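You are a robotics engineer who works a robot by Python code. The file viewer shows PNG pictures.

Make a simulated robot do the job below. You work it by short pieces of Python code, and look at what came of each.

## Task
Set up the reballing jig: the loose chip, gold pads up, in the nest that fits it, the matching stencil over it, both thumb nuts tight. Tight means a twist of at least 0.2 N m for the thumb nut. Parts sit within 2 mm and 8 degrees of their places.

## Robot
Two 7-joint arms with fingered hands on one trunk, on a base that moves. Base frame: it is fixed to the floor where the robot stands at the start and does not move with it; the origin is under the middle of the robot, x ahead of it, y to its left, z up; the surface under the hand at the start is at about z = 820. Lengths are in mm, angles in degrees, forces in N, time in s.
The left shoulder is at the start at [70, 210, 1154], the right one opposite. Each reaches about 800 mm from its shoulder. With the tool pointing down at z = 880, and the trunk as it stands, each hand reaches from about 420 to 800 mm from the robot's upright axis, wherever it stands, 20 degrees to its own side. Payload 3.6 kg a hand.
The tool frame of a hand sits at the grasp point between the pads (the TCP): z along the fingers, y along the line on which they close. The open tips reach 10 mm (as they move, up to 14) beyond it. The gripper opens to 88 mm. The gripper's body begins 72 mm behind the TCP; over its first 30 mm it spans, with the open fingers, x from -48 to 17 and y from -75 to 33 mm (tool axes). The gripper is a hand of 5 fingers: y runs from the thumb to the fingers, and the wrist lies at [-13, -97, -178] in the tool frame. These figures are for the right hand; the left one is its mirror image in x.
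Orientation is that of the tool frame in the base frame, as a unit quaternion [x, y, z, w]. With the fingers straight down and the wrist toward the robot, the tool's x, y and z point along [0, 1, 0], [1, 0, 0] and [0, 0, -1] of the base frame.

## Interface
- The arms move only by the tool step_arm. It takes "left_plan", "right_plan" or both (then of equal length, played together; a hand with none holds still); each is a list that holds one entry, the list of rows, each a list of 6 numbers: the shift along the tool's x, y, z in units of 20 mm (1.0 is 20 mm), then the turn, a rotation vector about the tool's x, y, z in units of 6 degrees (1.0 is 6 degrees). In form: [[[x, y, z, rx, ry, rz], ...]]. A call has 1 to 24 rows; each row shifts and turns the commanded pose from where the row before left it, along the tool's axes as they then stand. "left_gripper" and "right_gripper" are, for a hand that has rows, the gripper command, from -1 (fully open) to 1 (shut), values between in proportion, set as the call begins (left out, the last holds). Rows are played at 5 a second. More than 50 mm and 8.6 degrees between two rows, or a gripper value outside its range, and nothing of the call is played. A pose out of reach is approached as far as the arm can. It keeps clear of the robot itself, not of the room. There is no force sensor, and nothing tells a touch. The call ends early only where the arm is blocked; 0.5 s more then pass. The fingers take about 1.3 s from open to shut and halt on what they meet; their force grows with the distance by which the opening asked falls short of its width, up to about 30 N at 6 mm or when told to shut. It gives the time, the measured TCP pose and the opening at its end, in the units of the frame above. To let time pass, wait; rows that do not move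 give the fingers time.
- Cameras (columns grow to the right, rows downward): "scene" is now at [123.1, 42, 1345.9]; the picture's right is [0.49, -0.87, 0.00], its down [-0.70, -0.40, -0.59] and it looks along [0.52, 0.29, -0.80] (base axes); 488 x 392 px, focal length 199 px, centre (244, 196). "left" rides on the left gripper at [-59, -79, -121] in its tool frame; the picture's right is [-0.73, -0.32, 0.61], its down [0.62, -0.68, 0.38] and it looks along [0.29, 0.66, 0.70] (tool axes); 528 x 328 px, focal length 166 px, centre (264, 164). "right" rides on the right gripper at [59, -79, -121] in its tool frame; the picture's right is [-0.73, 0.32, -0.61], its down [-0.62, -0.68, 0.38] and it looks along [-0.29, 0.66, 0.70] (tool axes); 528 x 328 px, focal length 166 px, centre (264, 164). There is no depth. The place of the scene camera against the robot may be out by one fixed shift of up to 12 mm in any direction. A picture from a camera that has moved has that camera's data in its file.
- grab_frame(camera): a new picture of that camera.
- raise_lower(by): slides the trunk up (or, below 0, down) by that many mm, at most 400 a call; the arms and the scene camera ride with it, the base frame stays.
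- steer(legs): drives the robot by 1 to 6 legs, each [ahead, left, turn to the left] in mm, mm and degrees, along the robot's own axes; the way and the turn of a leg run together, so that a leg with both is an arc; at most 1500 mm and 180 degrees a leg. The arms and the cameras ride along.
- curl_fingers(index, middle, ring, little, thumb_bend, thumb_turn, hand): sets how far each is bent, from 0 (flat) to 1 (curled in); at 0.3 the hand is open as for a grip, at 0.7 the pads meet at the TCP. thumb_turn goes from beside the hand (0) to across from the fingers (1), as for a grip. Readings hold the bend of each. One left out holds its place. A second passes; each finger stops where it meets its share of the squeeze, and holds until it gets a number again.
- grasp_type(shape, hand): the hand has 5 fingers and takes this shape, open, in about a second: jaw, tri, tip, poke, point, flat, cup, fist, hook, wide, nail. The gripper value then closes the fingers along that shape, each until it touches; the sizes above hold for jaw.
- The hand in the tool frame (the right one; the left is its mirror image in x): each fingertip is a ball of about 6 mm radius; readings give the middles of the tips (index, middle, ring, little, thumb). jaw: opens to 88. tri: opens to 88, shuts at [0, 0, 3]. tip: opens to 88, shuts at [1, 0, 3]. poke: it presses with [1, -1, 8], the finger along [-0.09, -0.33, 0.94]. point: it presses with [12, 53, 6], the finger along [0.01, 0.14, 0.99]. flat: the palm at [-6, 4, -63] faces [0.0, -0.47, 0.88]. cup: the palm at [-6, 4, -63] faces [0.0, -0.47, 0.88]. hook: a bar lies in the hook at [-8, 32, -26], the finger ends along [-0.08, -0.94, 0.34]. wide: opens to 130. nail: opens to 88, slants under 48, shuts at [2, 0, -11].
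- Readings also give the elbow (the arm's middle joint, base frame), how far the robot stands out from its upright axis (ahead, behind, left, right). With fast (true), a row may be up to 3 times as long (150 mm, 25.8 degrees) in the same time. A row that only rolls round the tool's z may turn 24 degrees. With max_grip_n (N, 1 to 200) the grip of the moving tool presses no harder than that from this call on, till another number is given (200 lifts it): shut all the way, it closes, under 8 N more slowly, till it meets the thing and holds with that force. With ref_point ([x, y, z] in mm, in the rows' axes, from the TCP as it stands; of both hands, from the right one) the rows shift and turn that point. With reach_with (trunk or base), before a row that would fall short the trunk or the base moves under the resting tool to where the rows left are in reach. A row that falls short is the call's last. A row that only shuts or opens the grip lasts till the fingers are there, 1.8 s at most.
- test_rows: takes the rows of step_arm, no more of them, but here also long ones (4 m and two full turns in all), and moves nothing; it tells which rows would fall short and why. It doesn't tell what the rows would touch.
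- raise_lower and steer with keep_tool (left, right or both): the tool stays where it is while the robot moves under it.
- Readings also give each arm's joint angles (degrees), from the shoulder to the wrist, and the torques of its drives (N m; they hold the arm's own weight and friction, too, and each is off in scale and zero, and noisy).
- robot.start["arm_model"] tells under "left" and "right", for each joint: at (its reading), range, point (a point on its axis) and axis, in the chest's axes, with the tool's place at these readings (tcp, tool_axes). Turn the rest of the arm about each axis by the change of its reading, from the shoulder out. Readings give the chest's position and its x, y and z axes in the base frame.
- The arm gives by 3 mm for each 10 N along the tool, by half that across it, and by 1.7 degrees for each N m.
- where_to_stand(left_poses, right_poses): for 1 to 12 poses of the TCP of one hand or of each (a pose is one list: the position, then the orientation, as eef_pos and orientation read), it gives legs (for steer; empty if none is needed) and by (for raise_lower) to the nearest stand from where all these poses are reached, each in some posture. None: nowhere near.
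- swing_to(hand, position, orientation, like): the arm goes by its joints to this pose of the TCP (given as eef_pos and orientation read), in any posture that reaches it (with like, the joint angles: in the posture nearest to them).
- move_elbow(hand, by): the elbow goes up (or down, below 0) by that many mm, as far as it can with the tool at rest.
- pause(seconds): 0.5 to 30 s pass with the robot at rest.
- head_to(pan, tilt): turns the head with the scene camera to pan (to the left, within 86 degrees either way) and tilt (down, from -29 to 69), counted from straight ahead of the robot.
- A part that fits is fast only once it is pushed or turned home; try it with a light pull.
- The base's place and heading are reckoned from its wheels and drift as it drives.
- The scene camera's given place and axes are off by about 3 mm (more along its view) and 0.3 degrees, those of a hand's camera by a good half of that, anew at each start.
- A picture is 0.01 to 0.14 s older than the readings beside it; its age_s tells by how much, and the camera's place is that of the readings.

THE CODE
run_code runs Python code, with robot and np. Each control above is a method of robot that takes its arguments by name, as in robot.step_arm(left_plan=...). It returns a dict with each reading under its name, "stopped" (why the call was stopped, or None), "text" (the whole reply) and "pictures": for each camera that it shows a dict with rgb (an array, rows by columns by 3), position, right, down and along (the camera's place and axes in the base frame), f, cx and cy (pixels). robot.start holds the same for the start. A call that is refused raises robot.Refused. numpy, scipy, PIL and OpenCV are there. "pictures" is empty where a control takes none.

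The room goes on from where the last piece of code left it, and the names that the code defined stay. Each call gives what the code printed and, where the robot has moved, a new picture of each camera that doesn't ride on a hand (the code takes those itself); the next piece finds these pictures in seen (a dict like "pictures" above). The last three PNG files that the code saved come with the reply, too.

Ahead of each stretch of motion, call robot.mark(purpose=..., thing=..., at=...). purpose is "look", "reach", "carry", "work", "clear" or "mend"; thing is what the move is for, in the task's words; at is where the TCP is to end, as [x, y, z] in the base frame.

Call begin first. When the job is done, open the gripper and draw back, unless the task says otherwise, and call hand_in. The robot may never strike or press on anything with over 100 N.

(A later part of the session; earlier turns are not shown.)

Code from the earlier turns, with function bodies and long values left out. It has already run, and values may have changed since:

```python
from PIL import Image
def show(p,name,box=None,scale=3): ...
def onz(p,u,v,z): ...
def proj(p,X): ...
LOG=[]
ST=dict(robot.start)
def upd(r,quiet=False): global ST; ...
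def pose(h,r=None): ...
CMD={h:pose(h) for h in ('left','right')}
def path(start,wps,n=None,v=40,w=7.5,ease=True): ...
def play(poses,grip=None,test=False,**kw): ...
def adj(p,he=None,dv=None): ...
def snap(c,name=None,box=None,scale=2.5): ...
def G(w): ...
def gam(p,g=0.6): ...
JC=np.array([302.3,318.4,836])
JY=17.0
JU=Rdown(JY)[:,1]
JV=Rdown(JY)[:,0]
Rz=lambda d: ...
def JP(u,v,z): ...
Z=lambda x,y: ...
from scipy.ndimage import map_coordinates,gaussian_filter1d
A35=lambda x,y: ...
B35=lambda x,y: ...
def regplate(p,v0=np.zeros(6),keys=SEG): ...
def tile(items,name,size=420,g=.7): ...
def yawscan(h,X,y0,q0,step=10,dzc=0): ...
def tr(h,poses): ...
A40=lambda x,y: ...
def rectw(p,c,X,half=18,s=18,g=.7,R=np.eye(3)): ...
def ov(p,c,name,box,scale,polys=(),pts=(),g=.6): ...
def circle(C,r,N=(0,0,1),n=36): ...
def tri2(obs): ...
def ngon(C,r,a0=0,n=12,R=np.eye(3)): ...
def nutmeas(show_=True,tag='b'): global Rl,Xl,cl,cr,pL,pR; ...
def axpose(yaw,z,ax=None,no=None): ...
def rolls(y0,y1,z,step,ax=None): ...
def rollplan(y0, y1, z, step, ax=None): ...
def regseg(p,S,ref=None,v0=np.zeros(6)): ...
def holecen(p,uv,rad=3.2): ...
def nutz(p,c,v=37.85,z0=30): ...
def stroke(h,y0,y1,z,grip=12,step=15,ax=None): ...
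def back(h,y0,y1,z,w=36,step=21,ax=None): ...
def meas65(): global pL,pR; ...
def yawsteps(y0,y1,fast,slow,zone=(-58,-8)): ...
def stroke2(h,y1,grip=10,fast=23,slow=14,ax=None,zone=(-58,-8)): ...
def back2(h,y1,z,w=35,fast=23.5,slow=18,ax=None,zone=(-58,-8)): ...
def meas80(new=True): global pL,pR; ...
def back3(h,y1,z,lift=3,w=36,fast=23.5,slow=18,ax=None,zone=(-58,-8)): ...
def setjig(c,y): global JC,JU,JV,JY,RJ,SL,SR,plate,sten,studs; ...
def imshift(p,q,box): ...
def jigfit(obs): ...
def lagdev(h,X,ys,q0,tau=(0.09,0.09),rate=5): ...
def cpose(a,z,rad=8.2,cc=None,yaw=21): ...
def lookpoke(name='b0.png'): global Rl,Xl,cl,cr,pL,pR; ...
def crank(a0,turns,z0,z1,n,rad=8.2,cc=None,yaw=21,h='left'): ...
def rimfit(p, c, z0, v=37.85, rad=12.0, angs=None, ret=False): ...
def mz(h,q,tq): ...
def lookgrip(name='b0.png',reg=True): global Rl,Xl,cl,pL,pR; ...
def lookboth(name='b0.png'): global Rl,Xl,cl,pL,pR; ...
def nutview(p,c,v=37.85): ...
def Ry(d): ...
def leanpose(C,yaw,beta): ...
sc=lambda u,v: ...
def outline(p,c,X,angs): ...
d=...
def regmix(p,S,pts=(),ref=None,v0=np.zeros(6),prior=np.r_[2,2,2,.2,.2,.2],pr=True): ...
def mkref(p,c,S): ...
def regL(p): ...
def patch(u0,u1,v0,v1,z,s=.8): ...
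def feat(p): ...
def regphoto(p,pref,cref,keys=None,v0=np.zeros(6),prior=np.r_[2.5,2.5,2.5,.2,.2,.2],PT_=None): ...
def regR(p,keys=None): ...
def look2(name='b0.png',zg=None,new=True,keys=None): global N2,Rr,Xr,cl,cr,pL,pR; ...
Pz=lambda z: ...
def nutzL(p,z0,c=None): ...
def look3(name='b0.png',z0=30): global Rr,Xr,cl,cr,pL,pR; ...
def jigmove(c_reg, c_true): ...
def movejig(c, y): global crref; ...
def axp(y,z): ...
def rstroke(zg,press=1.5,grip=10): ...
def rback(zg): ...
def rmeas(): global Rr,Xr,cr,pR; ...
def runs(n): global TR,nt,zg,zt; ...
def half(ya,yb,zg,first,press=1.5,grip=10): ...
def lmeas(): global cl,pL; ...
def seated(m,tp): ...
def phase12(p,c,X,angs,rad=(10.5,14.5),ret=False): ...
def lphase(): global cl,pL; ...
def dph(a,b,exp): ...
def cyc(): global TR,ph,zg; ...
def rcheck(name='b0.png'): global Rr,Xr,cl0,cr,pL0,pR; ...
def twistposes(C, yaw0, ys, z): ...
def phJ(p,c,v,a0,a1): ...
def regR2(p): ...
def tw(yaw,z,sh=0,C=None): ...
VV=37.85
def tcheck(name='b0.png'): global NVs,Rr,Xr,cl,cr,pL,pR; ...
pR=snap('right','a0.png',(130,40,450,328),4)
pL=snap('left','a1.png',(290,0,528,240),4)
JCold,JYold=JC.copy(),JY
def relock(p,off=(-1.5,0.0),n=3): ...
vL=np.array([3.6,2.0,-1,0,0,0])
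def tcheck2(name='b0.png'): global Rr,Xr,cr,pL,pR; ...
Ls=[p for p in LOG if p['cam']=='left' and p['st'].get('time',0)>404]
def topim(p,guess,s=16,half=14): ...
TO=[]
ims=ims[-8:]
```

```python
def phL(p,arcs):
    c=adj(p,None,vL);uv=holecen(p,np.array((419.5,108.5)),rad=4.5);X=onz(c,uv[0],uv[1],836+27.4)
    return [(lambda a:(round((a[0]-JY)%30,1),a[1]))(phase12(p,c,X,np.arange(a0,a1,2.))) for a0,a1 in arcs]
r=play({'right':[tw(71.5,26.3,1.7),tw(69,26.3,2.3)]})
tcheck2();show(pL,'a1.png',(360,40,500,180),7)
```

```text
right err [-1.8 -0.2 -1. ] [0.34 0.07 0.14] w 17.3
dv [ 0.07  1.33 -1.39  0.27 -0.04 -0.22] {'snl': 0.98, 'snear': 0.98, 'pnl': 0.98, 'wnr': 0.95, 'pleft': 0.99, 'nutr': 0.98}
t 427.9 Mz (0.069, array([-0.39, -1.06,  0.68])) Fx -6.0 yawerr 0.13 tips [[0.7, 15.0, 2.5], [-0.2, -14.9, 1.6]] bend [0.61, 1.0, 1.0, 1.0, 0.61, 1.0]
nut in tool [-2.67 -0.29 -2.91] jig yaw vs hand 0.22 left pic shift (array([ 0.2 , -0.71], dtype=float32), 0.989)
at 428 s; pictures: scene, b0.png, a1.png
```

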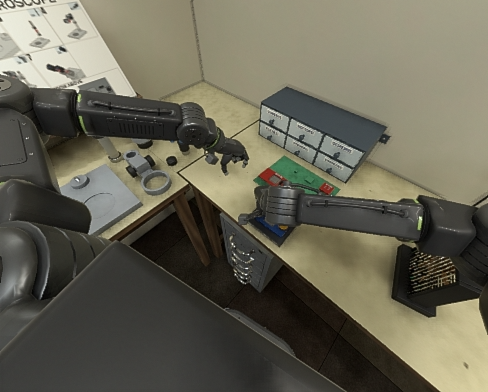

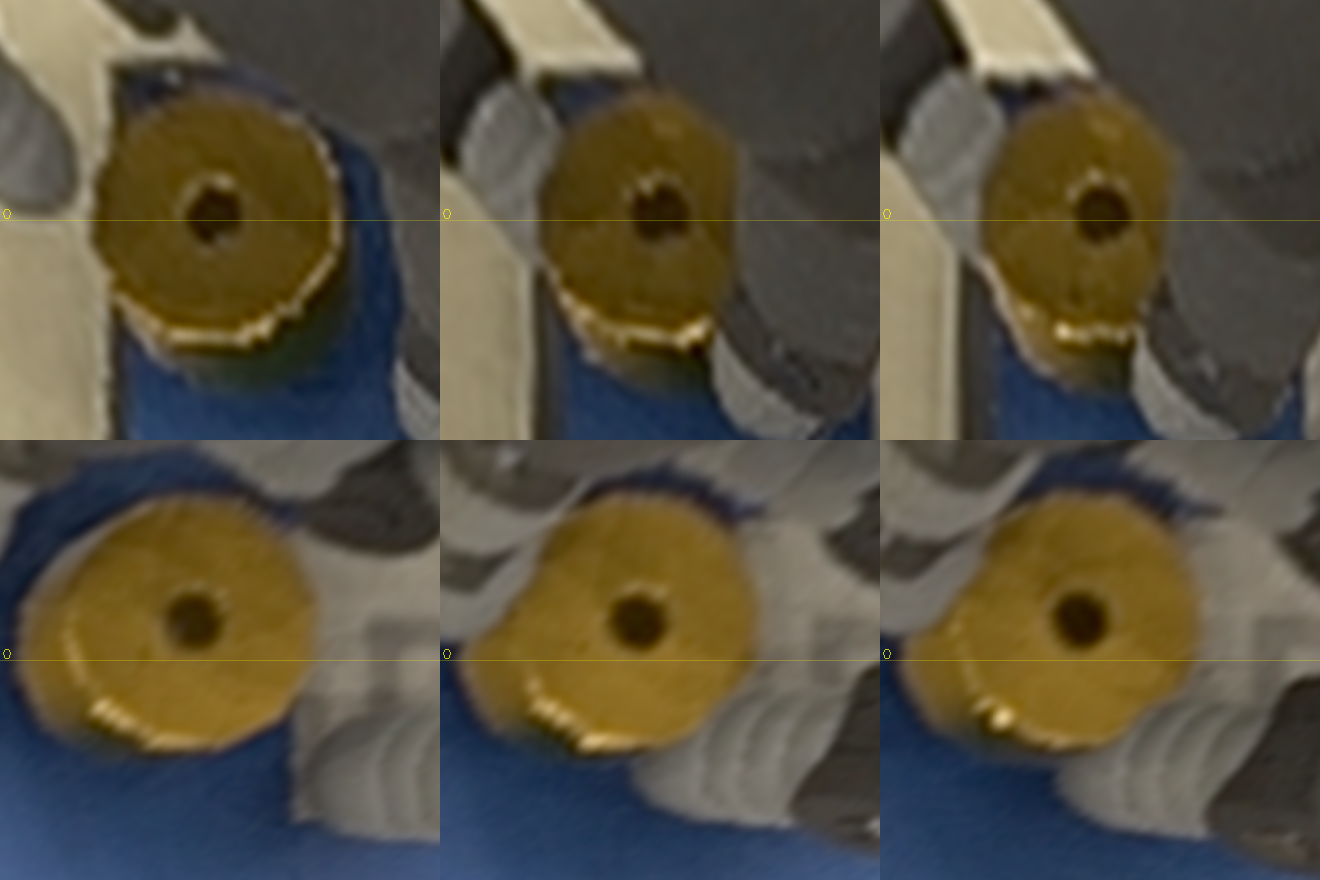

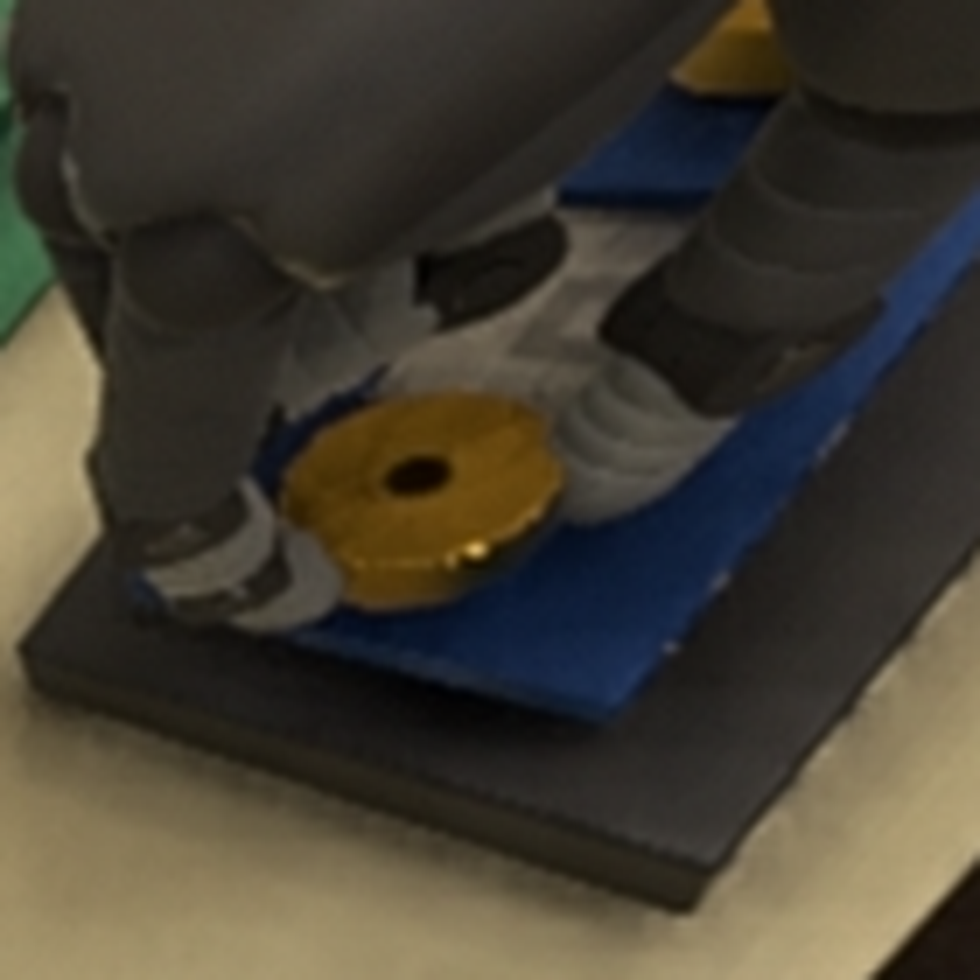

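```python
Ls=[p for p in LOG if p['cam']=='left' and p['st'].get('time',0)>417]
def radprof(p,angs,c=None,X=None):
    if c is None:
        c=adj(p,None,vL);uv=holecen(p,np.array((419.5,108.5)),rad=4.5);X=onz(c,uv[0],uv[1],836+27.4)
    im=p['rgb'].astype(float);im=(im[...,0]-im[...,2])/(im.sum(2)+30);rr=np.arange(10,15.5,.04);out=[]
    for a in angs:
        e=np.array([np.cos(np.radians(a+JY)),np.sin(np.radians(a+JY)),0]);uv=proj(c,X+rr[:,None]*e)
        pr=map_coordinates(im,[uv[:,1]-.5,uv[:,0]-.5],order=3)
        g=-np.gradient(gaussian_filter1d(pr,5));w=np.clip(g-.5*g.max(),0,None);out.append((w*rr).sum()/w.sum())
    return np.array(out)
for p in Ls: print(p['st']['time'],phL(p,[(-50,60),(-30,50),(130,220)]))
ims=[]
for p in (Ls[2],Ls[-2],Ls[-1]):
    im=gam(p['rgb'],.7) if False else p['rgb']
    ims.append(np.array(Image.fromarray(im).crop((395,88,445,134)).resize((600,552),Image.LANCZOS)))
o=np.concatenate(ims,1).astype(float)/255
Image.fromarray((np.clip(o*1.5,0,1)**.8*255).astype(np.uint8)).save('a0.png')
```

```text
417.8 [(np.float64(11.6), np.float64(0.16)), (np.float64(11.3), np.float64(0.14)), (np.float64(14.1), np.float64(0.28))]
417.8 [(np.float64(11.7), np.float64(0.12)), (np.float64(11.3), np.float64(0.1)), (np.float64(13.7), np.float64(0.25))]
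424.5 [(np.float64(8.8), np.float64(0.16)), (np.float64(6.5), np.float64(0.11)), (np.float64(12.5), np.float64(0.16))]
424.5 [(np.float64(9.2), np.float64(0.17)), (np.float64(6.9), np.float64(0.11)), (np.float64(12.5), np.float64(0.16))]
426.8 [(np.float64(5.8), np.float64(0.02)), (np.float64(6.0), np.float64(0.09)), (np.float64(9.0), np.float64(0.17))]
427.9 [(np.float64(8.0), np.float64(0.09)), (np.float64(8.7), np.float64(0.21)), (np.float64(9.5), np.float64(0.12))]
at 428 s; pictures: a0.png
```

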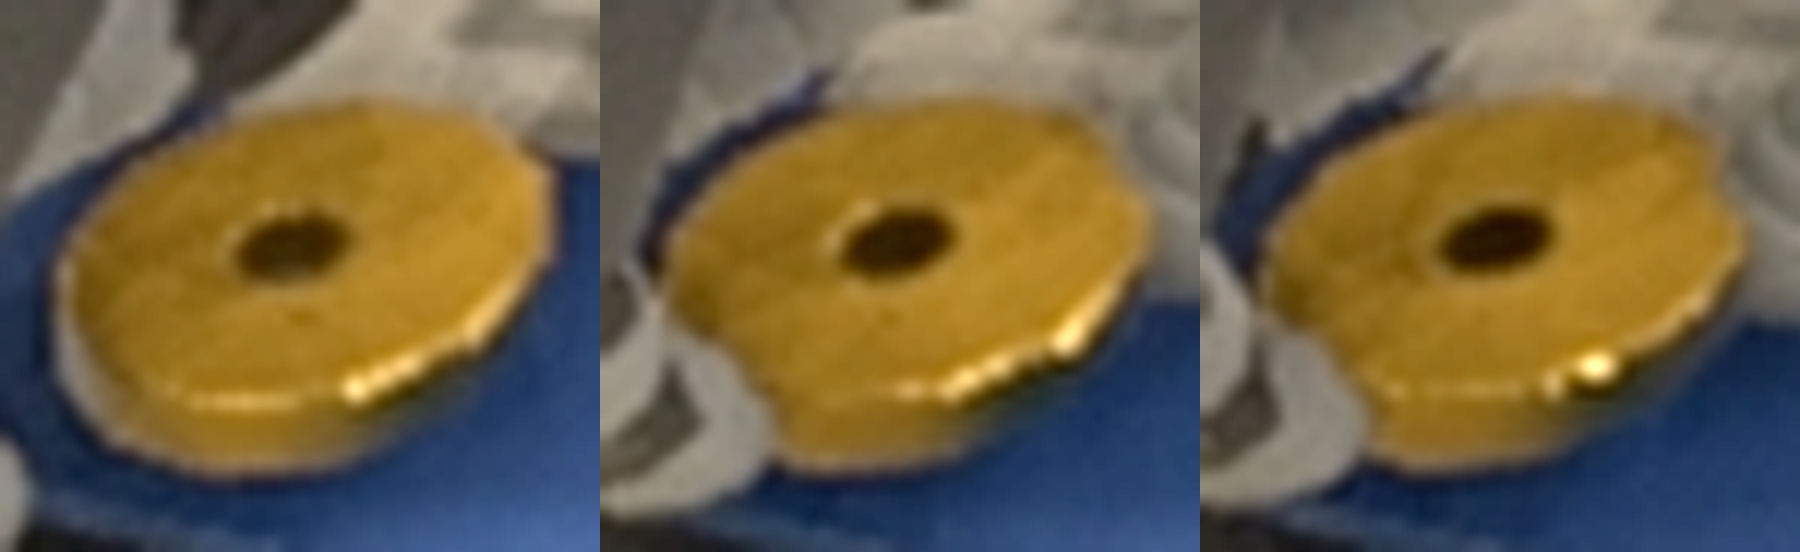

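```python
Rs=[p for p in LOG if p['cam']=='right' and p['st'].get('time',0)>398]
print([p['st']['time'] for p in Rs])
sel=[p for p in Rs if p['st']['time'] in (401.3,426.8,427.9)]
sel={p['st']['time']:p for p in sel}
ims=[np.array(Image.fromarray(p['rgb']).crop((225,165,305,255)).resize((640,720),Image.LANCZOS)) for p in sel.values()]
o=np.concatenate(ims,1).astype(float)/255
im=Image.fromarray((np.clip(o*1.5,0,1)**.8*255).astype(np.uint8));d=ImageDraw.Draw(im)
for k in range(3):
    for x in range(0,640,80): d.line([(k*640+x,0),(k*640+x,720)],fill=(0,255,255),width=1)
for y in range(0,720,80): d.line([(0,y),(1920,y)],fill=(0,255,255),width=1)
im.save('a0.png')
```

```text
[401.3, 402.3, 406.5, 407.8, 409.4, 410.6, 410.6, 412.0, 412.9, 413.9, 413.9, 415.0, 415.0, 417.8, 417.8, 424.5, 426.8, 427.9]
Traceback (most recent call last):
  File "code190", line 7, in <module>
    im=Image.fromarray((np.clip(o*1.5,0,1)**.8*255).astype(np.uint8));d=ImageDraw.Draw(im)
                                                                        ^^^^^^^^^
NameError: name 'ImageDraw' is not defined
at 428 s; pictures: none, as the robot has not moved
```

```python
from PIL import ImageDraw
d=ImageDraw.Draw(im)
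for k in range(3):
    for x in range(0,640,80): d.line([(k*640+x,0),(k*640+x,720)],fill=(0,255,255),width=1)
for y in range(0,720,80): d.line([(0,y),(1920,y)],fill=(0,255,255),width=1)
im.save('a0.png')
for t,p in sel.items():
    P,R=p['tool']
    print(t,[proj(p,P+R@np.array(x)).round(1) for x in ([0,-15,2],[-3,-15,2],[0,15,3],[0,0,-2.9],[-3,0,-2.9])])
```

```text
401.3 [array([250.9, 211. ]), array([253.4, 212.9]), array([261.6, 185.1]), array([260. , 195.8]), array([262.4, 197.6])]
426.8 [array([250.9, 211. ]), array([253.4, 212.9]), array([261.6, 185.1]), array([260. , 195.8]), array([262.4, 197.6])]
427.9 [array([250.8, 211. ]), array([253.4, 212.9]), array([261.6, 185.1]), array([260. , 195.8]), array([262.3, 197.6])]
at 428 s; pictures: a0.png
```

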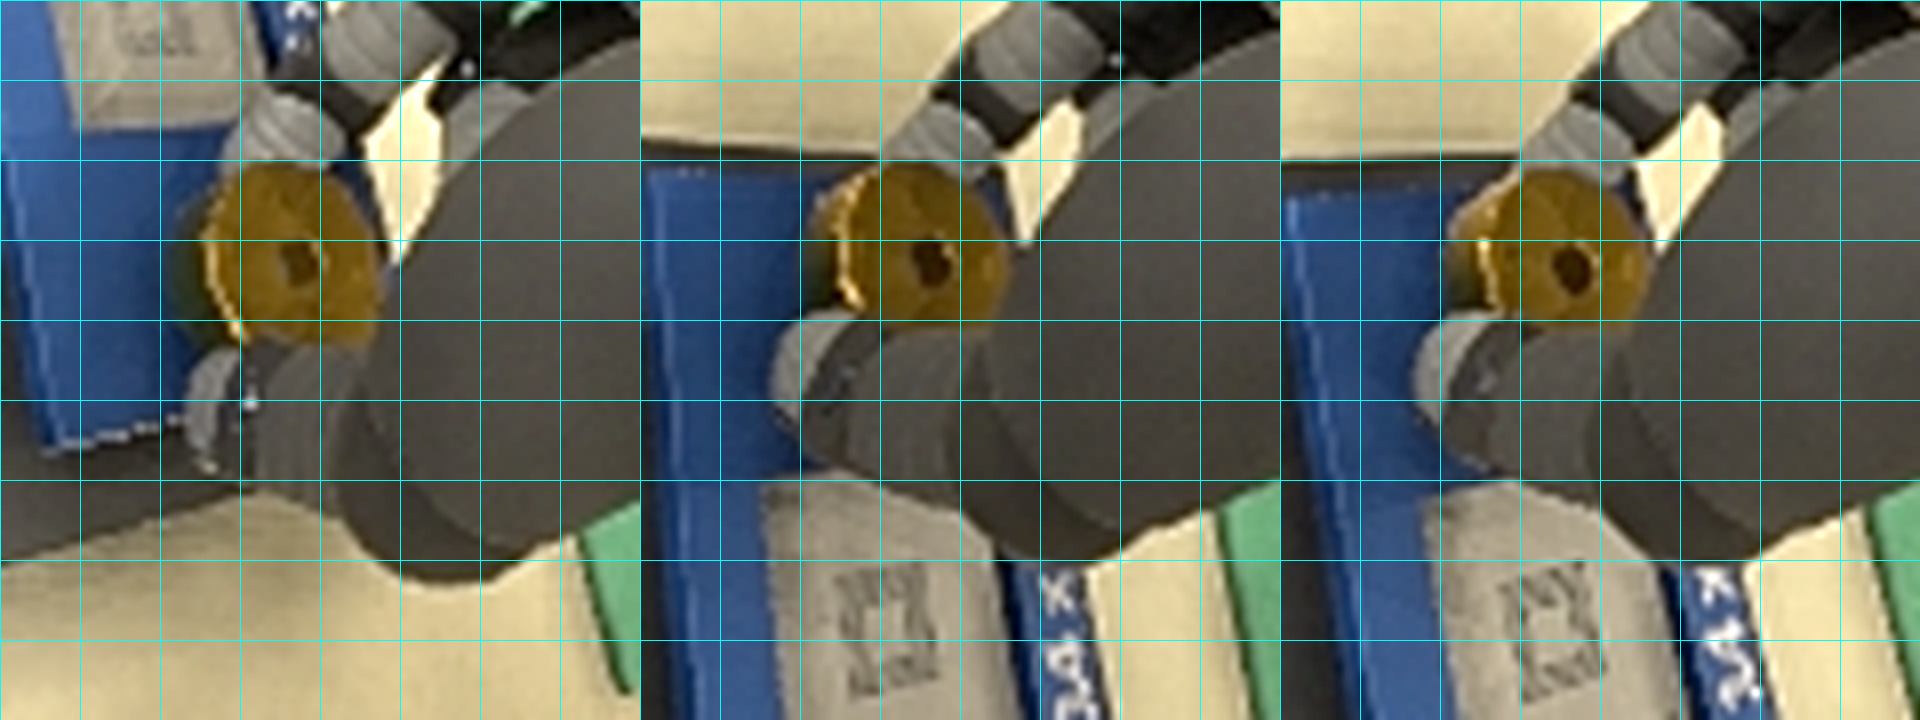

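```python
def nuttool(p,guess=(261.5,198.3),zt=-2.9):
    uv=holecen(p,np.array(guess,float));P,R=p['tool'];d=p['along']+(uv[0]-p['cx'])/p['f']*p['right']+(uv[1]-p['cy'])/p['f']*p['down']
    o=R.T@(p['position']-P);d=R.T@d;return (o+d*(zt-o[2])/d[2]).round(2)
for p in Rs[-3:]+[Rs[0]]: print(p['st']['time'],nuttool(p))
r=play({'right':[tw(65,26.3,2.1),tw(61,26.3,1.9)]})
tcheck2();print(nuttool(pR),phL(pL,[(-50,60),(-30,50),(130,220)]))
def lstrip(n=3,name='a0.png'):
    Ls=[p for p in LOG if p['cam']=='left'][-n:]
    o=np.concatenate([np.array(Image.fromarray(p['rgb']).crop((395,88,445,134)).resize((600,552),Image.LANCZOS)) for p in Ls],1).astype(float)/255
    Rs=[p for p in LOG if p['cam']=='right'][-n:]
    o2=np.concatenate([np.array(Image.fromarray(p['rgb']).crop((232,172,292,232)).resize((600,600),Image.LANCZOS)) for p in Rs],1).astype(float)/255
    Image.fromarray((np.clip(np.concatenate([o,o2],0)*1.5,0,1)**.8*255).astype(np.uint8)).save(name)
lstrip()
```

```text
424.5 [ 0.26 -0.57 -2.9 ]
426.8 [-2.13 -0.8  -2.9 ]
427.9 [-2.77 -1.52 -2.9 ]
401.3 [-3.24 -0.05 -2.9 ]
right err [-2.2 -0.4 -1. ] [0.1  0.37 0.29] w 17.1
dv [-1.89  0.47 -1.19 -0.09 -0.16  0.38] {'snl': 0.99, 'snear': 0.98, 'pnl': 0.97, 'wnr': 0.95, 'pleft': 0.99, 'nutr': 0.97}
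t 428.9 Mz (0.168, array([-0.24, -1.25,  0.86])) Fx -7.0 yawerr 0.28 tips [[1.1, 13.9, 3.5], [-1.0, -13.7, 1.2]] bend [0.62, 1.0, 1.0, 1.0, 0.61, 1.0]
nut in tool [-3.65  0.39 -2.95] jig yaw vs hand -0.39 left pic shift (array([-1.92, -1.9 ], dtype=float32), 0.985)
[-4.1  -0.57 -2.9 ] [(np.float64(23.4), np.float64(0.03)), (np.float64(5.8), np.float64(0.08)), (np.float64(2.4), np.float64(0.06))]
at 429 s; pictures: scene, b0.png, a0.png
```

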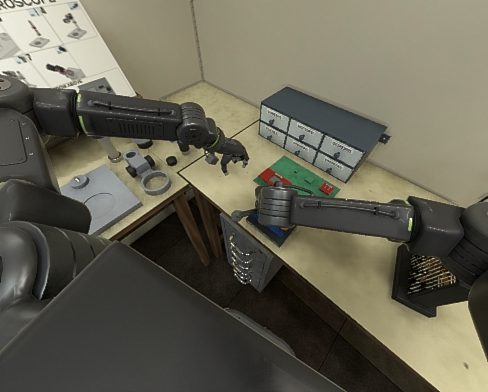

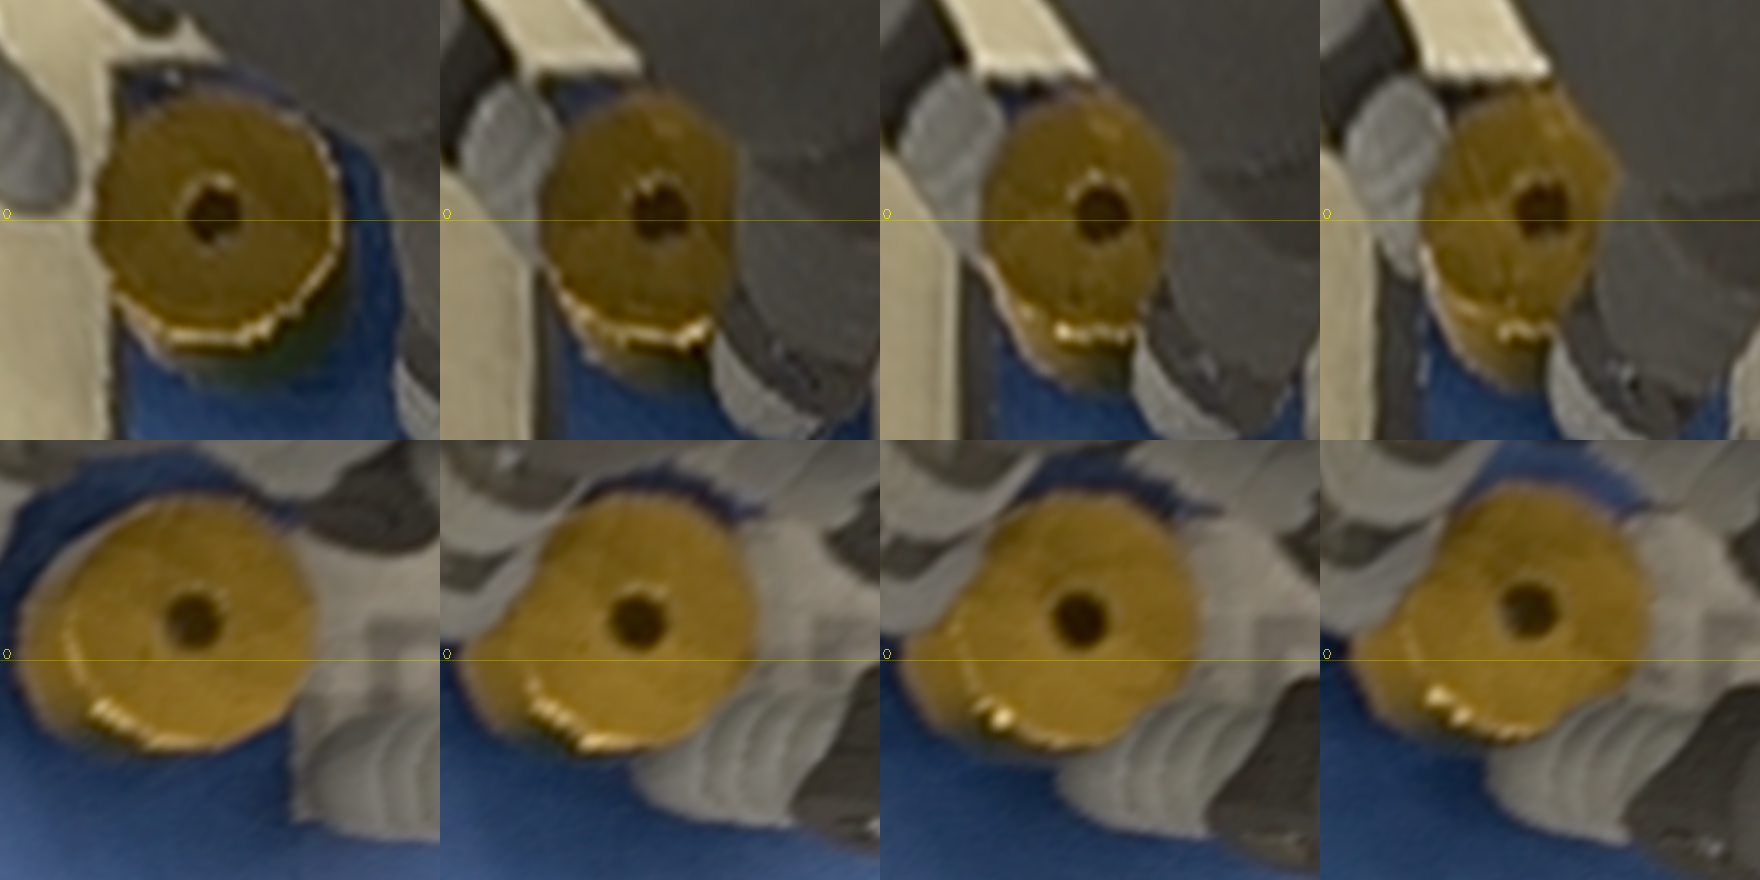

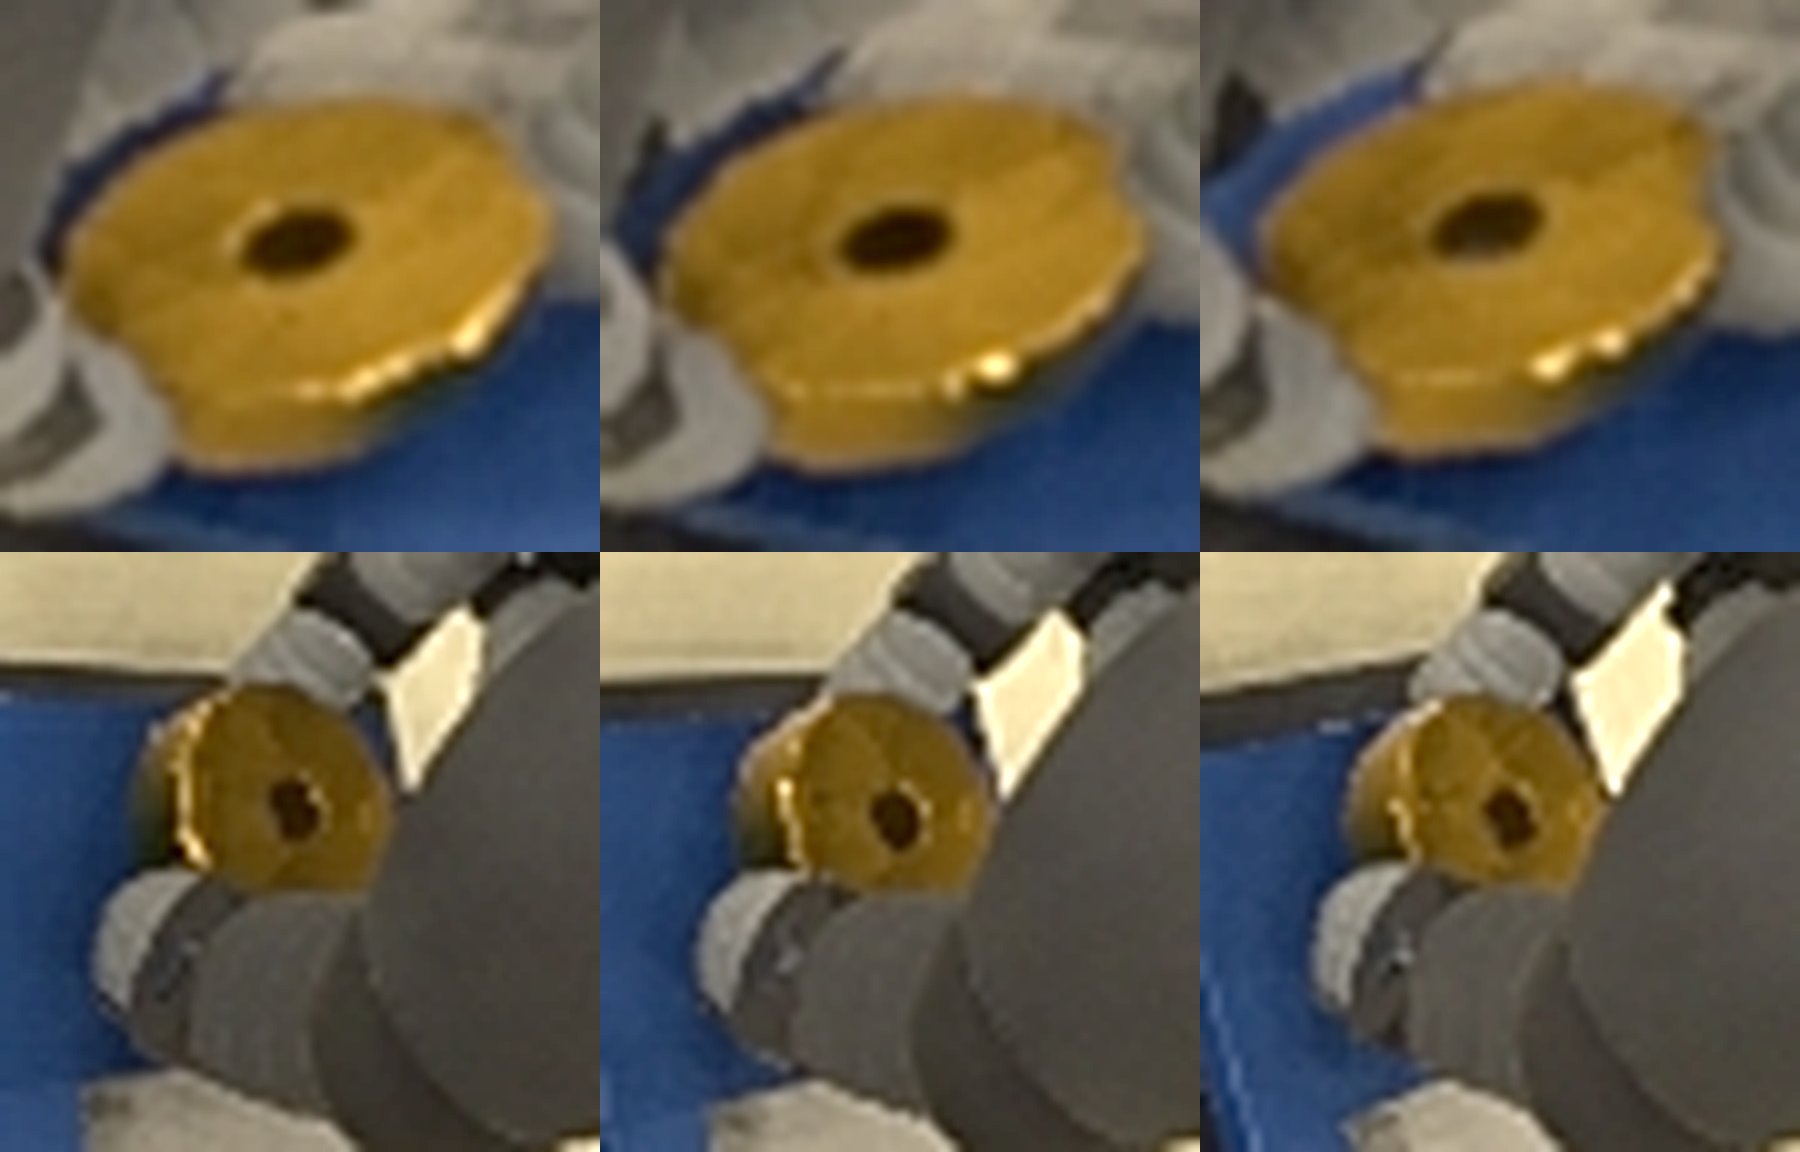

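```python
def outline(p,guess,angs,z,rad=(9.5,16)):
    c=adj(p,None,vL);uv=holecen(p,np.array(guess),rad=4.5);X=onz(c,uv[0],uv[1],836+27.4);X[2]=836+z
    im=p['rgb'].astype(float);rr=np.arange(*rad,.04);out=[]
    for a in angs:
        e=np.array([np.cos(np.radians(a+JY)),np.sin(np.radians(a+JY)),0]);uv=proj(c,X+rr[:,None]*e)
        pr=np.stack([map_coordinates(im[...,k],[uv[:,1]-.5,uv[:,0]-.5],order=3) for k in range(3)],1)
        y=pr[:,0]-pr[:,2]*0.0
        g=-np.gradient(gaussian_filter1d(y,4));g[:20]=0;w=np.clip(g-.4*g.max(),0,None);out.append((w*rr).sum()/w.sum())
    return np.array(out)
Ls=[p for p in LOG if p['cam']=='left' and p['st'].get('time',0)>404]
use=[(Ls[0],(408.2,114.2))]+[(p,(419.5,108.3)) for p in Ls if p['st']['time']>417]
W_=Image.new('RGB',(1800,1000),'white');d=ImageDraw.Draw(W_)
for i,(p,g) in enumerate(use):
    for x0,angs,z in((0,np.arange(75,170,1.),19.3),(900,np.arange(-20,60,1.),27.4)):
        r_=outline(p,g,angs,z);tt=(angs-angs.mean())/50
        r_=r_-np.polyval(np.polyfit(tt,r_,2),tt)
        y0=60+i*110;d.line([(x0,y0),(x0+880,y0)],fill='gray')
        d.line([(x0+(a-angs[0])*9,y0-150*v) for a,v in zip(angs,r_)],fill='blue',width=2);d.text((x0+5,y0-50),str(p['st']['time']),fill='black')
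        for a in angs:
            if a%10==0: d.line([(x0+(a-angs[0])*9,0),(x0+(a-angs[0])*9,1000)],fill=(220,220,220));d.text((x0+(a-angs[0])*9,985),str(int(a)),fill='black')
W_.save('a0.png')
```

```text
at 429 s; pictures: a0.png
```

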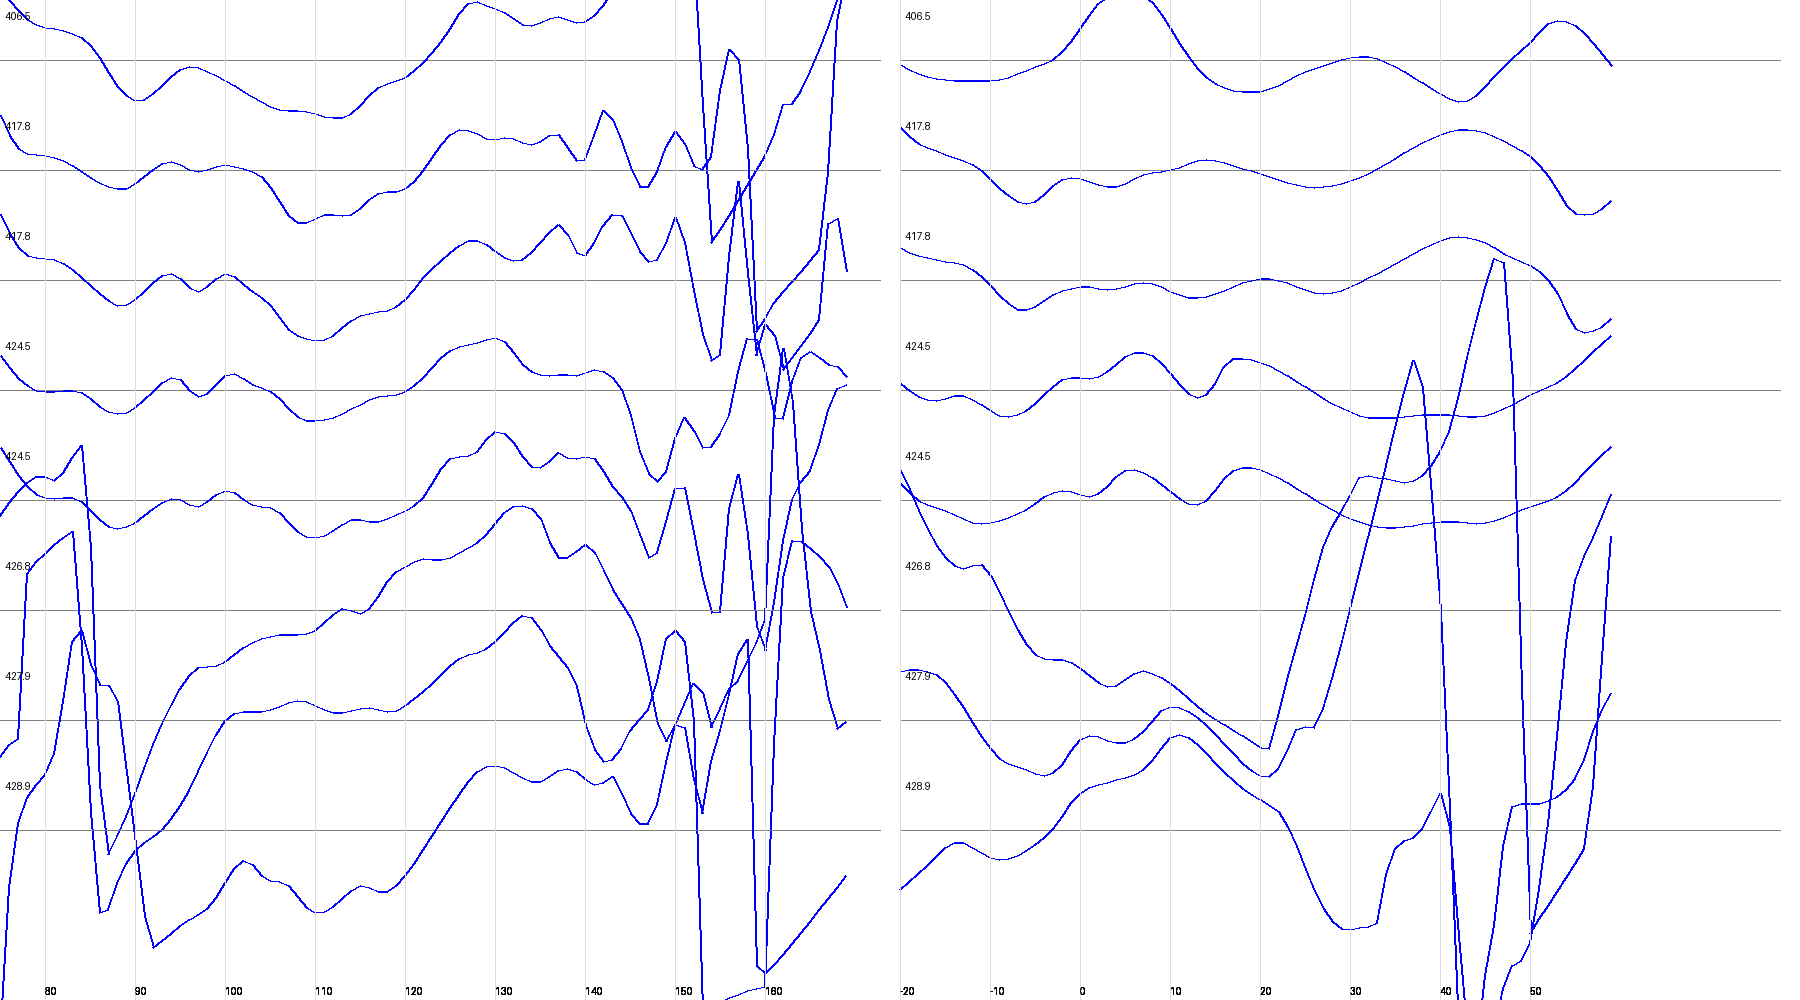

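```python
r=robot.grab_frame(camera='left');print(r.keys());print(r['text'][:1500])
```

```text
dict_keys(['stopped', 'text', 'taken', 'pictures'])
taken
at 429 s; pictures: none, as the robot has not moved
```

```python
r=upd(robot.pause(seconds=0.5))
p_,R_=pose('right');print('err',(p_-CMD['right'][0]).round(1),ST['right_gripper_width'],ST['right_joint torques'])
tcheck2();print(nuttool(pR));lstrip(4)
```

```text
err [-0.7 -1.2  1.1] 17.1 [12.6, 0.19, 7.46, 0.91, -0.41, -0.56, 0.02]
dv [-1.27  2.48 -1.22 -0.2  -0.19  0.67] {'snl': 0.99, 'snear': 0.98, 'pnl': 0.97, 'wnr': 0.94, 'pleft': 0.99, 'nutr': 0.98}
t 429.4 Mz (0.097, array([-0.37, -0.47,  0.38])) Fx -2.6 yawerr 0.28 tips [[2.2, 13.7, 3.4], [1.0, -12.9, 1.9]] bend [0.62, 1.0, 1.0, 1.0, 0.61, 1.0]
nut in tool [-3.73  0.59 -2.97] jig yaw vs hand -0.67 left pic shift (array([-3.17, -2.28], dtype=float32), 0.982)
[-3.97 -0.14 -2.9 ]
at 429 s; pictures: scene, b0.png
```

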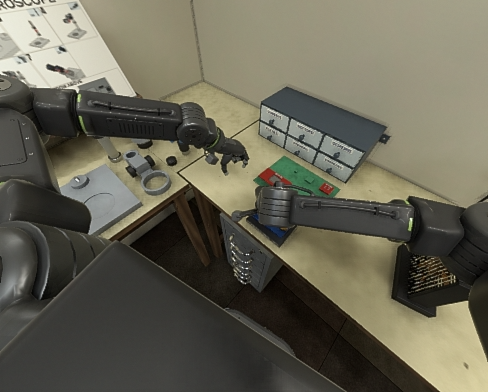

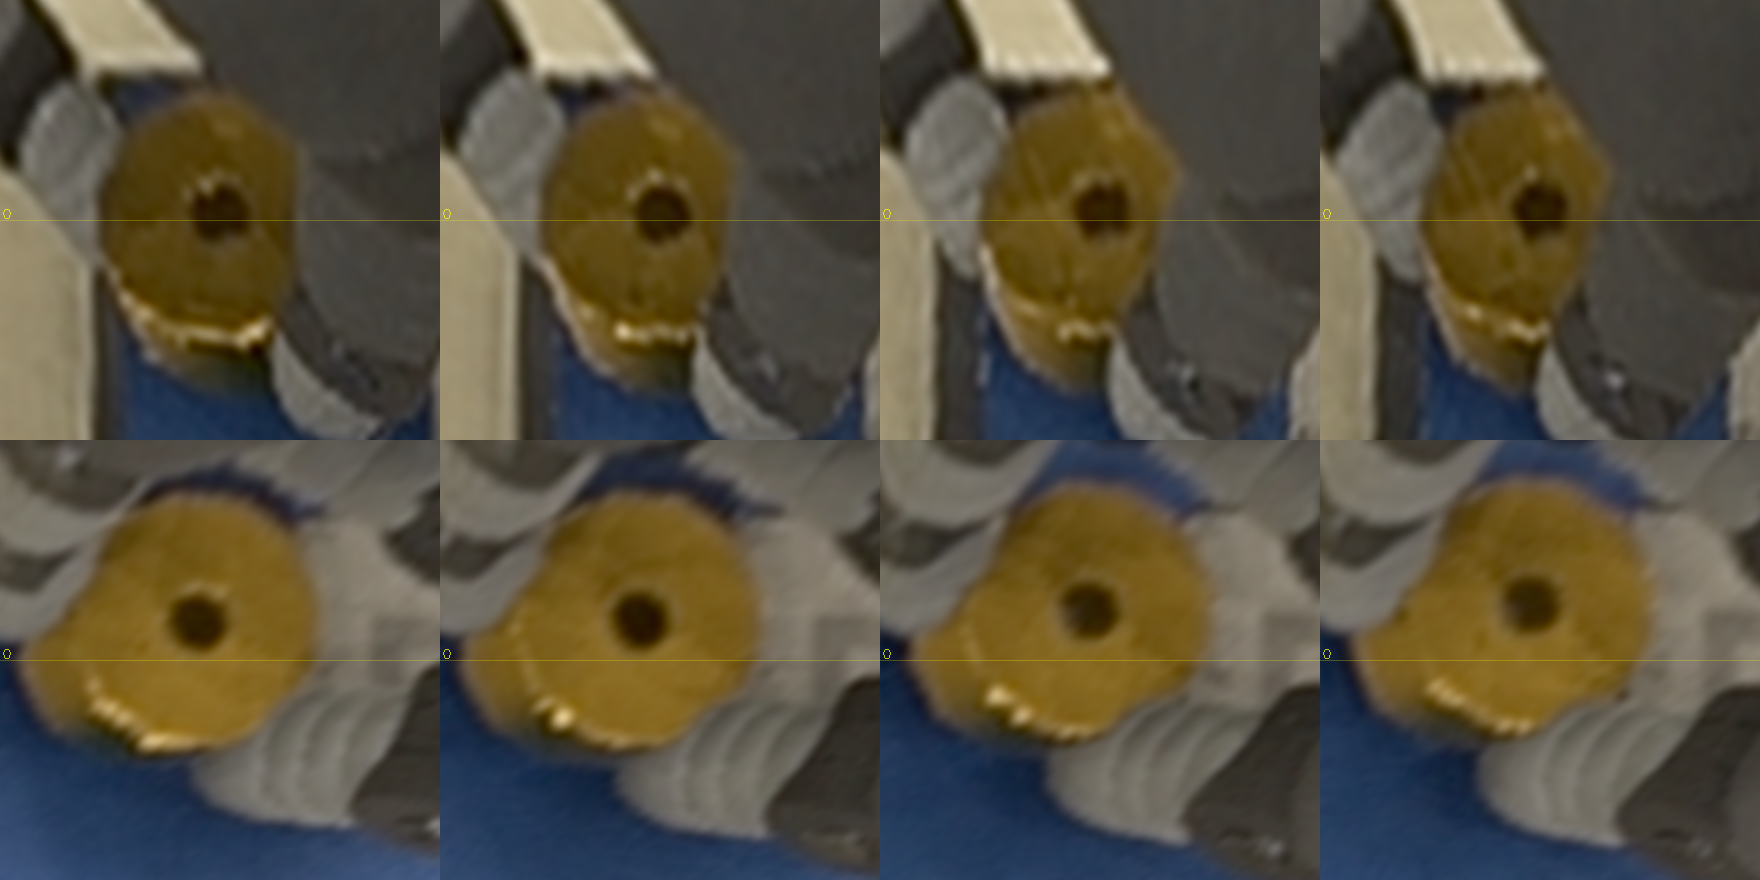

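```python
cur=CMD['right']
CN=np.array([282.6+1.2,336.7-1.6,0]);NX=1.0
pg=tw(82,26.3,0)
robot.mark(purpose='reach',thing='thumb nut',at=[float(x) for x in pg[0]])
r=play({'right':[cur,cur]+path(cur,[pg],3,40,8,False)},{'right':G(34)})
pLt=snap('left');NVs=[]
tcheck2();print(nuttool(pR,(259.5,196)))
cr,Xr,Rr=relock(pR,n=2);print(JC,JY,(Rr.T@(JP(0,VV,27.4)-Xr)).round(2))
show(pR,'a0.png',(200,150,320,270),7)
```

```text
right err [-0.3 -1.5  2.2] [ 0.17 -0.21 -0.15] w 33.9
dv [-4.1   0.87  0.13 -1.   -0.41  0.32] {'snl': 0.87, 'snear': 0.98, 'pnl': 0.97, 'wnr': 0.99, 'pleft': 0.94, 'nutr': 0.98}
t 431.8 Mz (-0.051, array([-0.29,  0.03, -0.05])) Fx 0.2 yawerr -0.14 tips [[0.3, 23.2, 3.5], [-0.3, -23.5, 2.5]] bend [0.54, 0.93, 0.95, 0.97, 0.55, 1.0]
nut in tool [-0.2   1.06 -0.52] jig yaw vs hand -0.33 left pic shift (array([-0.  ,  0.01], dtype=float32), 1.0)
[ 1.16 -0.92 -2.9 ]
dv [-4.1   0.87  0.13 -1.   -0.41  0.32] {'snl': 0.87, 'snear': 0.98, 'pnl': 0.97, 'wnr': 0.99, 'pleft': 0.94, 'nutr': 0.98}
dv [-1.52 -0.    0.11 -0.92 -0.39  0.09] {'snl': 0.86, 'snear': 0.98, 'pnl': 0.98, 'wnr': 0.99, 'pleft': 0.94, 'nutr': 0.98}
dv [-1.52 -0.01  0.11 -0.9  -0.37  0.03] {'snl': 0.86, 'snear': 0.98, 'pnl': 0.98, 'wnr': 0.99, 'pleft': 0.94, 'nutr': 0.98}
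[297.05239631 300.62743491 836.        ] 18.52285712126432 [-0.24  1.07 -0.54]
at 432 s; pictures: scene, b0.png, a0.png
```

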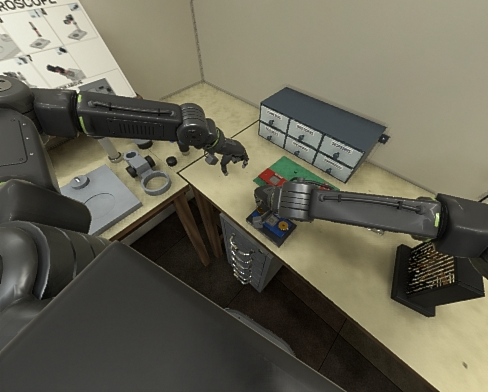

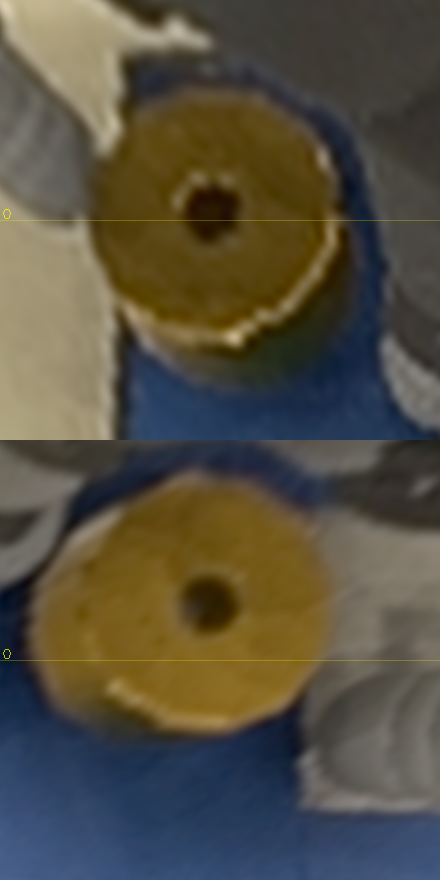

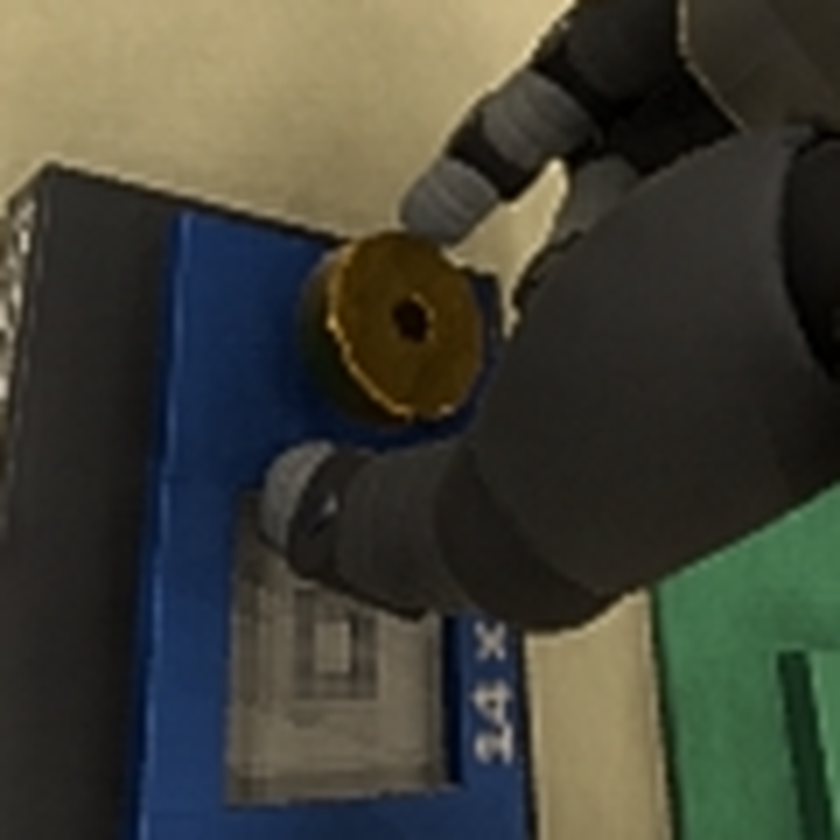

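```python
def phR(p,guess,arcs=((0,360),(-90,120),(120,270))):
    c,X,R=regR2(p);uv=holecen(p,proj(c,JP(0,VV,27.4)));Xn=onz(c,uv[0],uv[1],836+27.4)
    return [(lambda a:(round((a[0]-JY)%30,1),a[1]))(phase12(p,c,Xn,np.arange(a0,a1,2.))) for a0,a1 in arcs]
print(phR(pR,None))
print(phL(pL,[(-50,60),(-30,50),(130,220)]))
Ls=[p for p in LOG if p['cam']=='left' and p['st'].get('time',0) in (424.5,431.8)]
o=np.concatenate([np.array(Image.fromarray(p['rgb']).crop((393,86,447,134)).resize((864,768),Image.LANCZOS)) for p in (Ls[0],Ls[-1])],1).astype(float)/255
Image.fromarray((np.clip(o*1.5,0,1)**.8*255).astype(np.uint8)).save('a0.png')
print(play({'right':[tw(82,26.3,0),tw(75,26.3,1),tw(68,26.3,2),tw(61,26.3,2.5)]},test=True)['text'][:400])
```

```text
dv [-1.52 -0.01  0.11 -0.9  -0.37  0.03] {'snl': 0.86, 'snear': 0.98, 'pnl': 0.98, 'wnr': 0.99, 'pleft': 0.94, 'nutr': 0.98}
[(np.float64(12.2), np.float64(0.15)), (np.float64(11.5), np.float64(0.29)), (np.float64(23.6), np.float64(0.07))]
[(np.float64(12.9), np.float64(0.18)), (np.float64(10.8), np.float64(0.18)), (np.float64(12.4), np.float64(0.19))]
every row is in reach
right fingertips at the last pose, as now bent (base frame): [[293.0, 355.0, 860.0], [286.0, 328.0, 902.0], [297.0, 319.0, 909.0], [304.0, 313.0, 914.0], [270.0, 314.0, 859.0]]
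at 432 s; pictures: scene, a0.png
```

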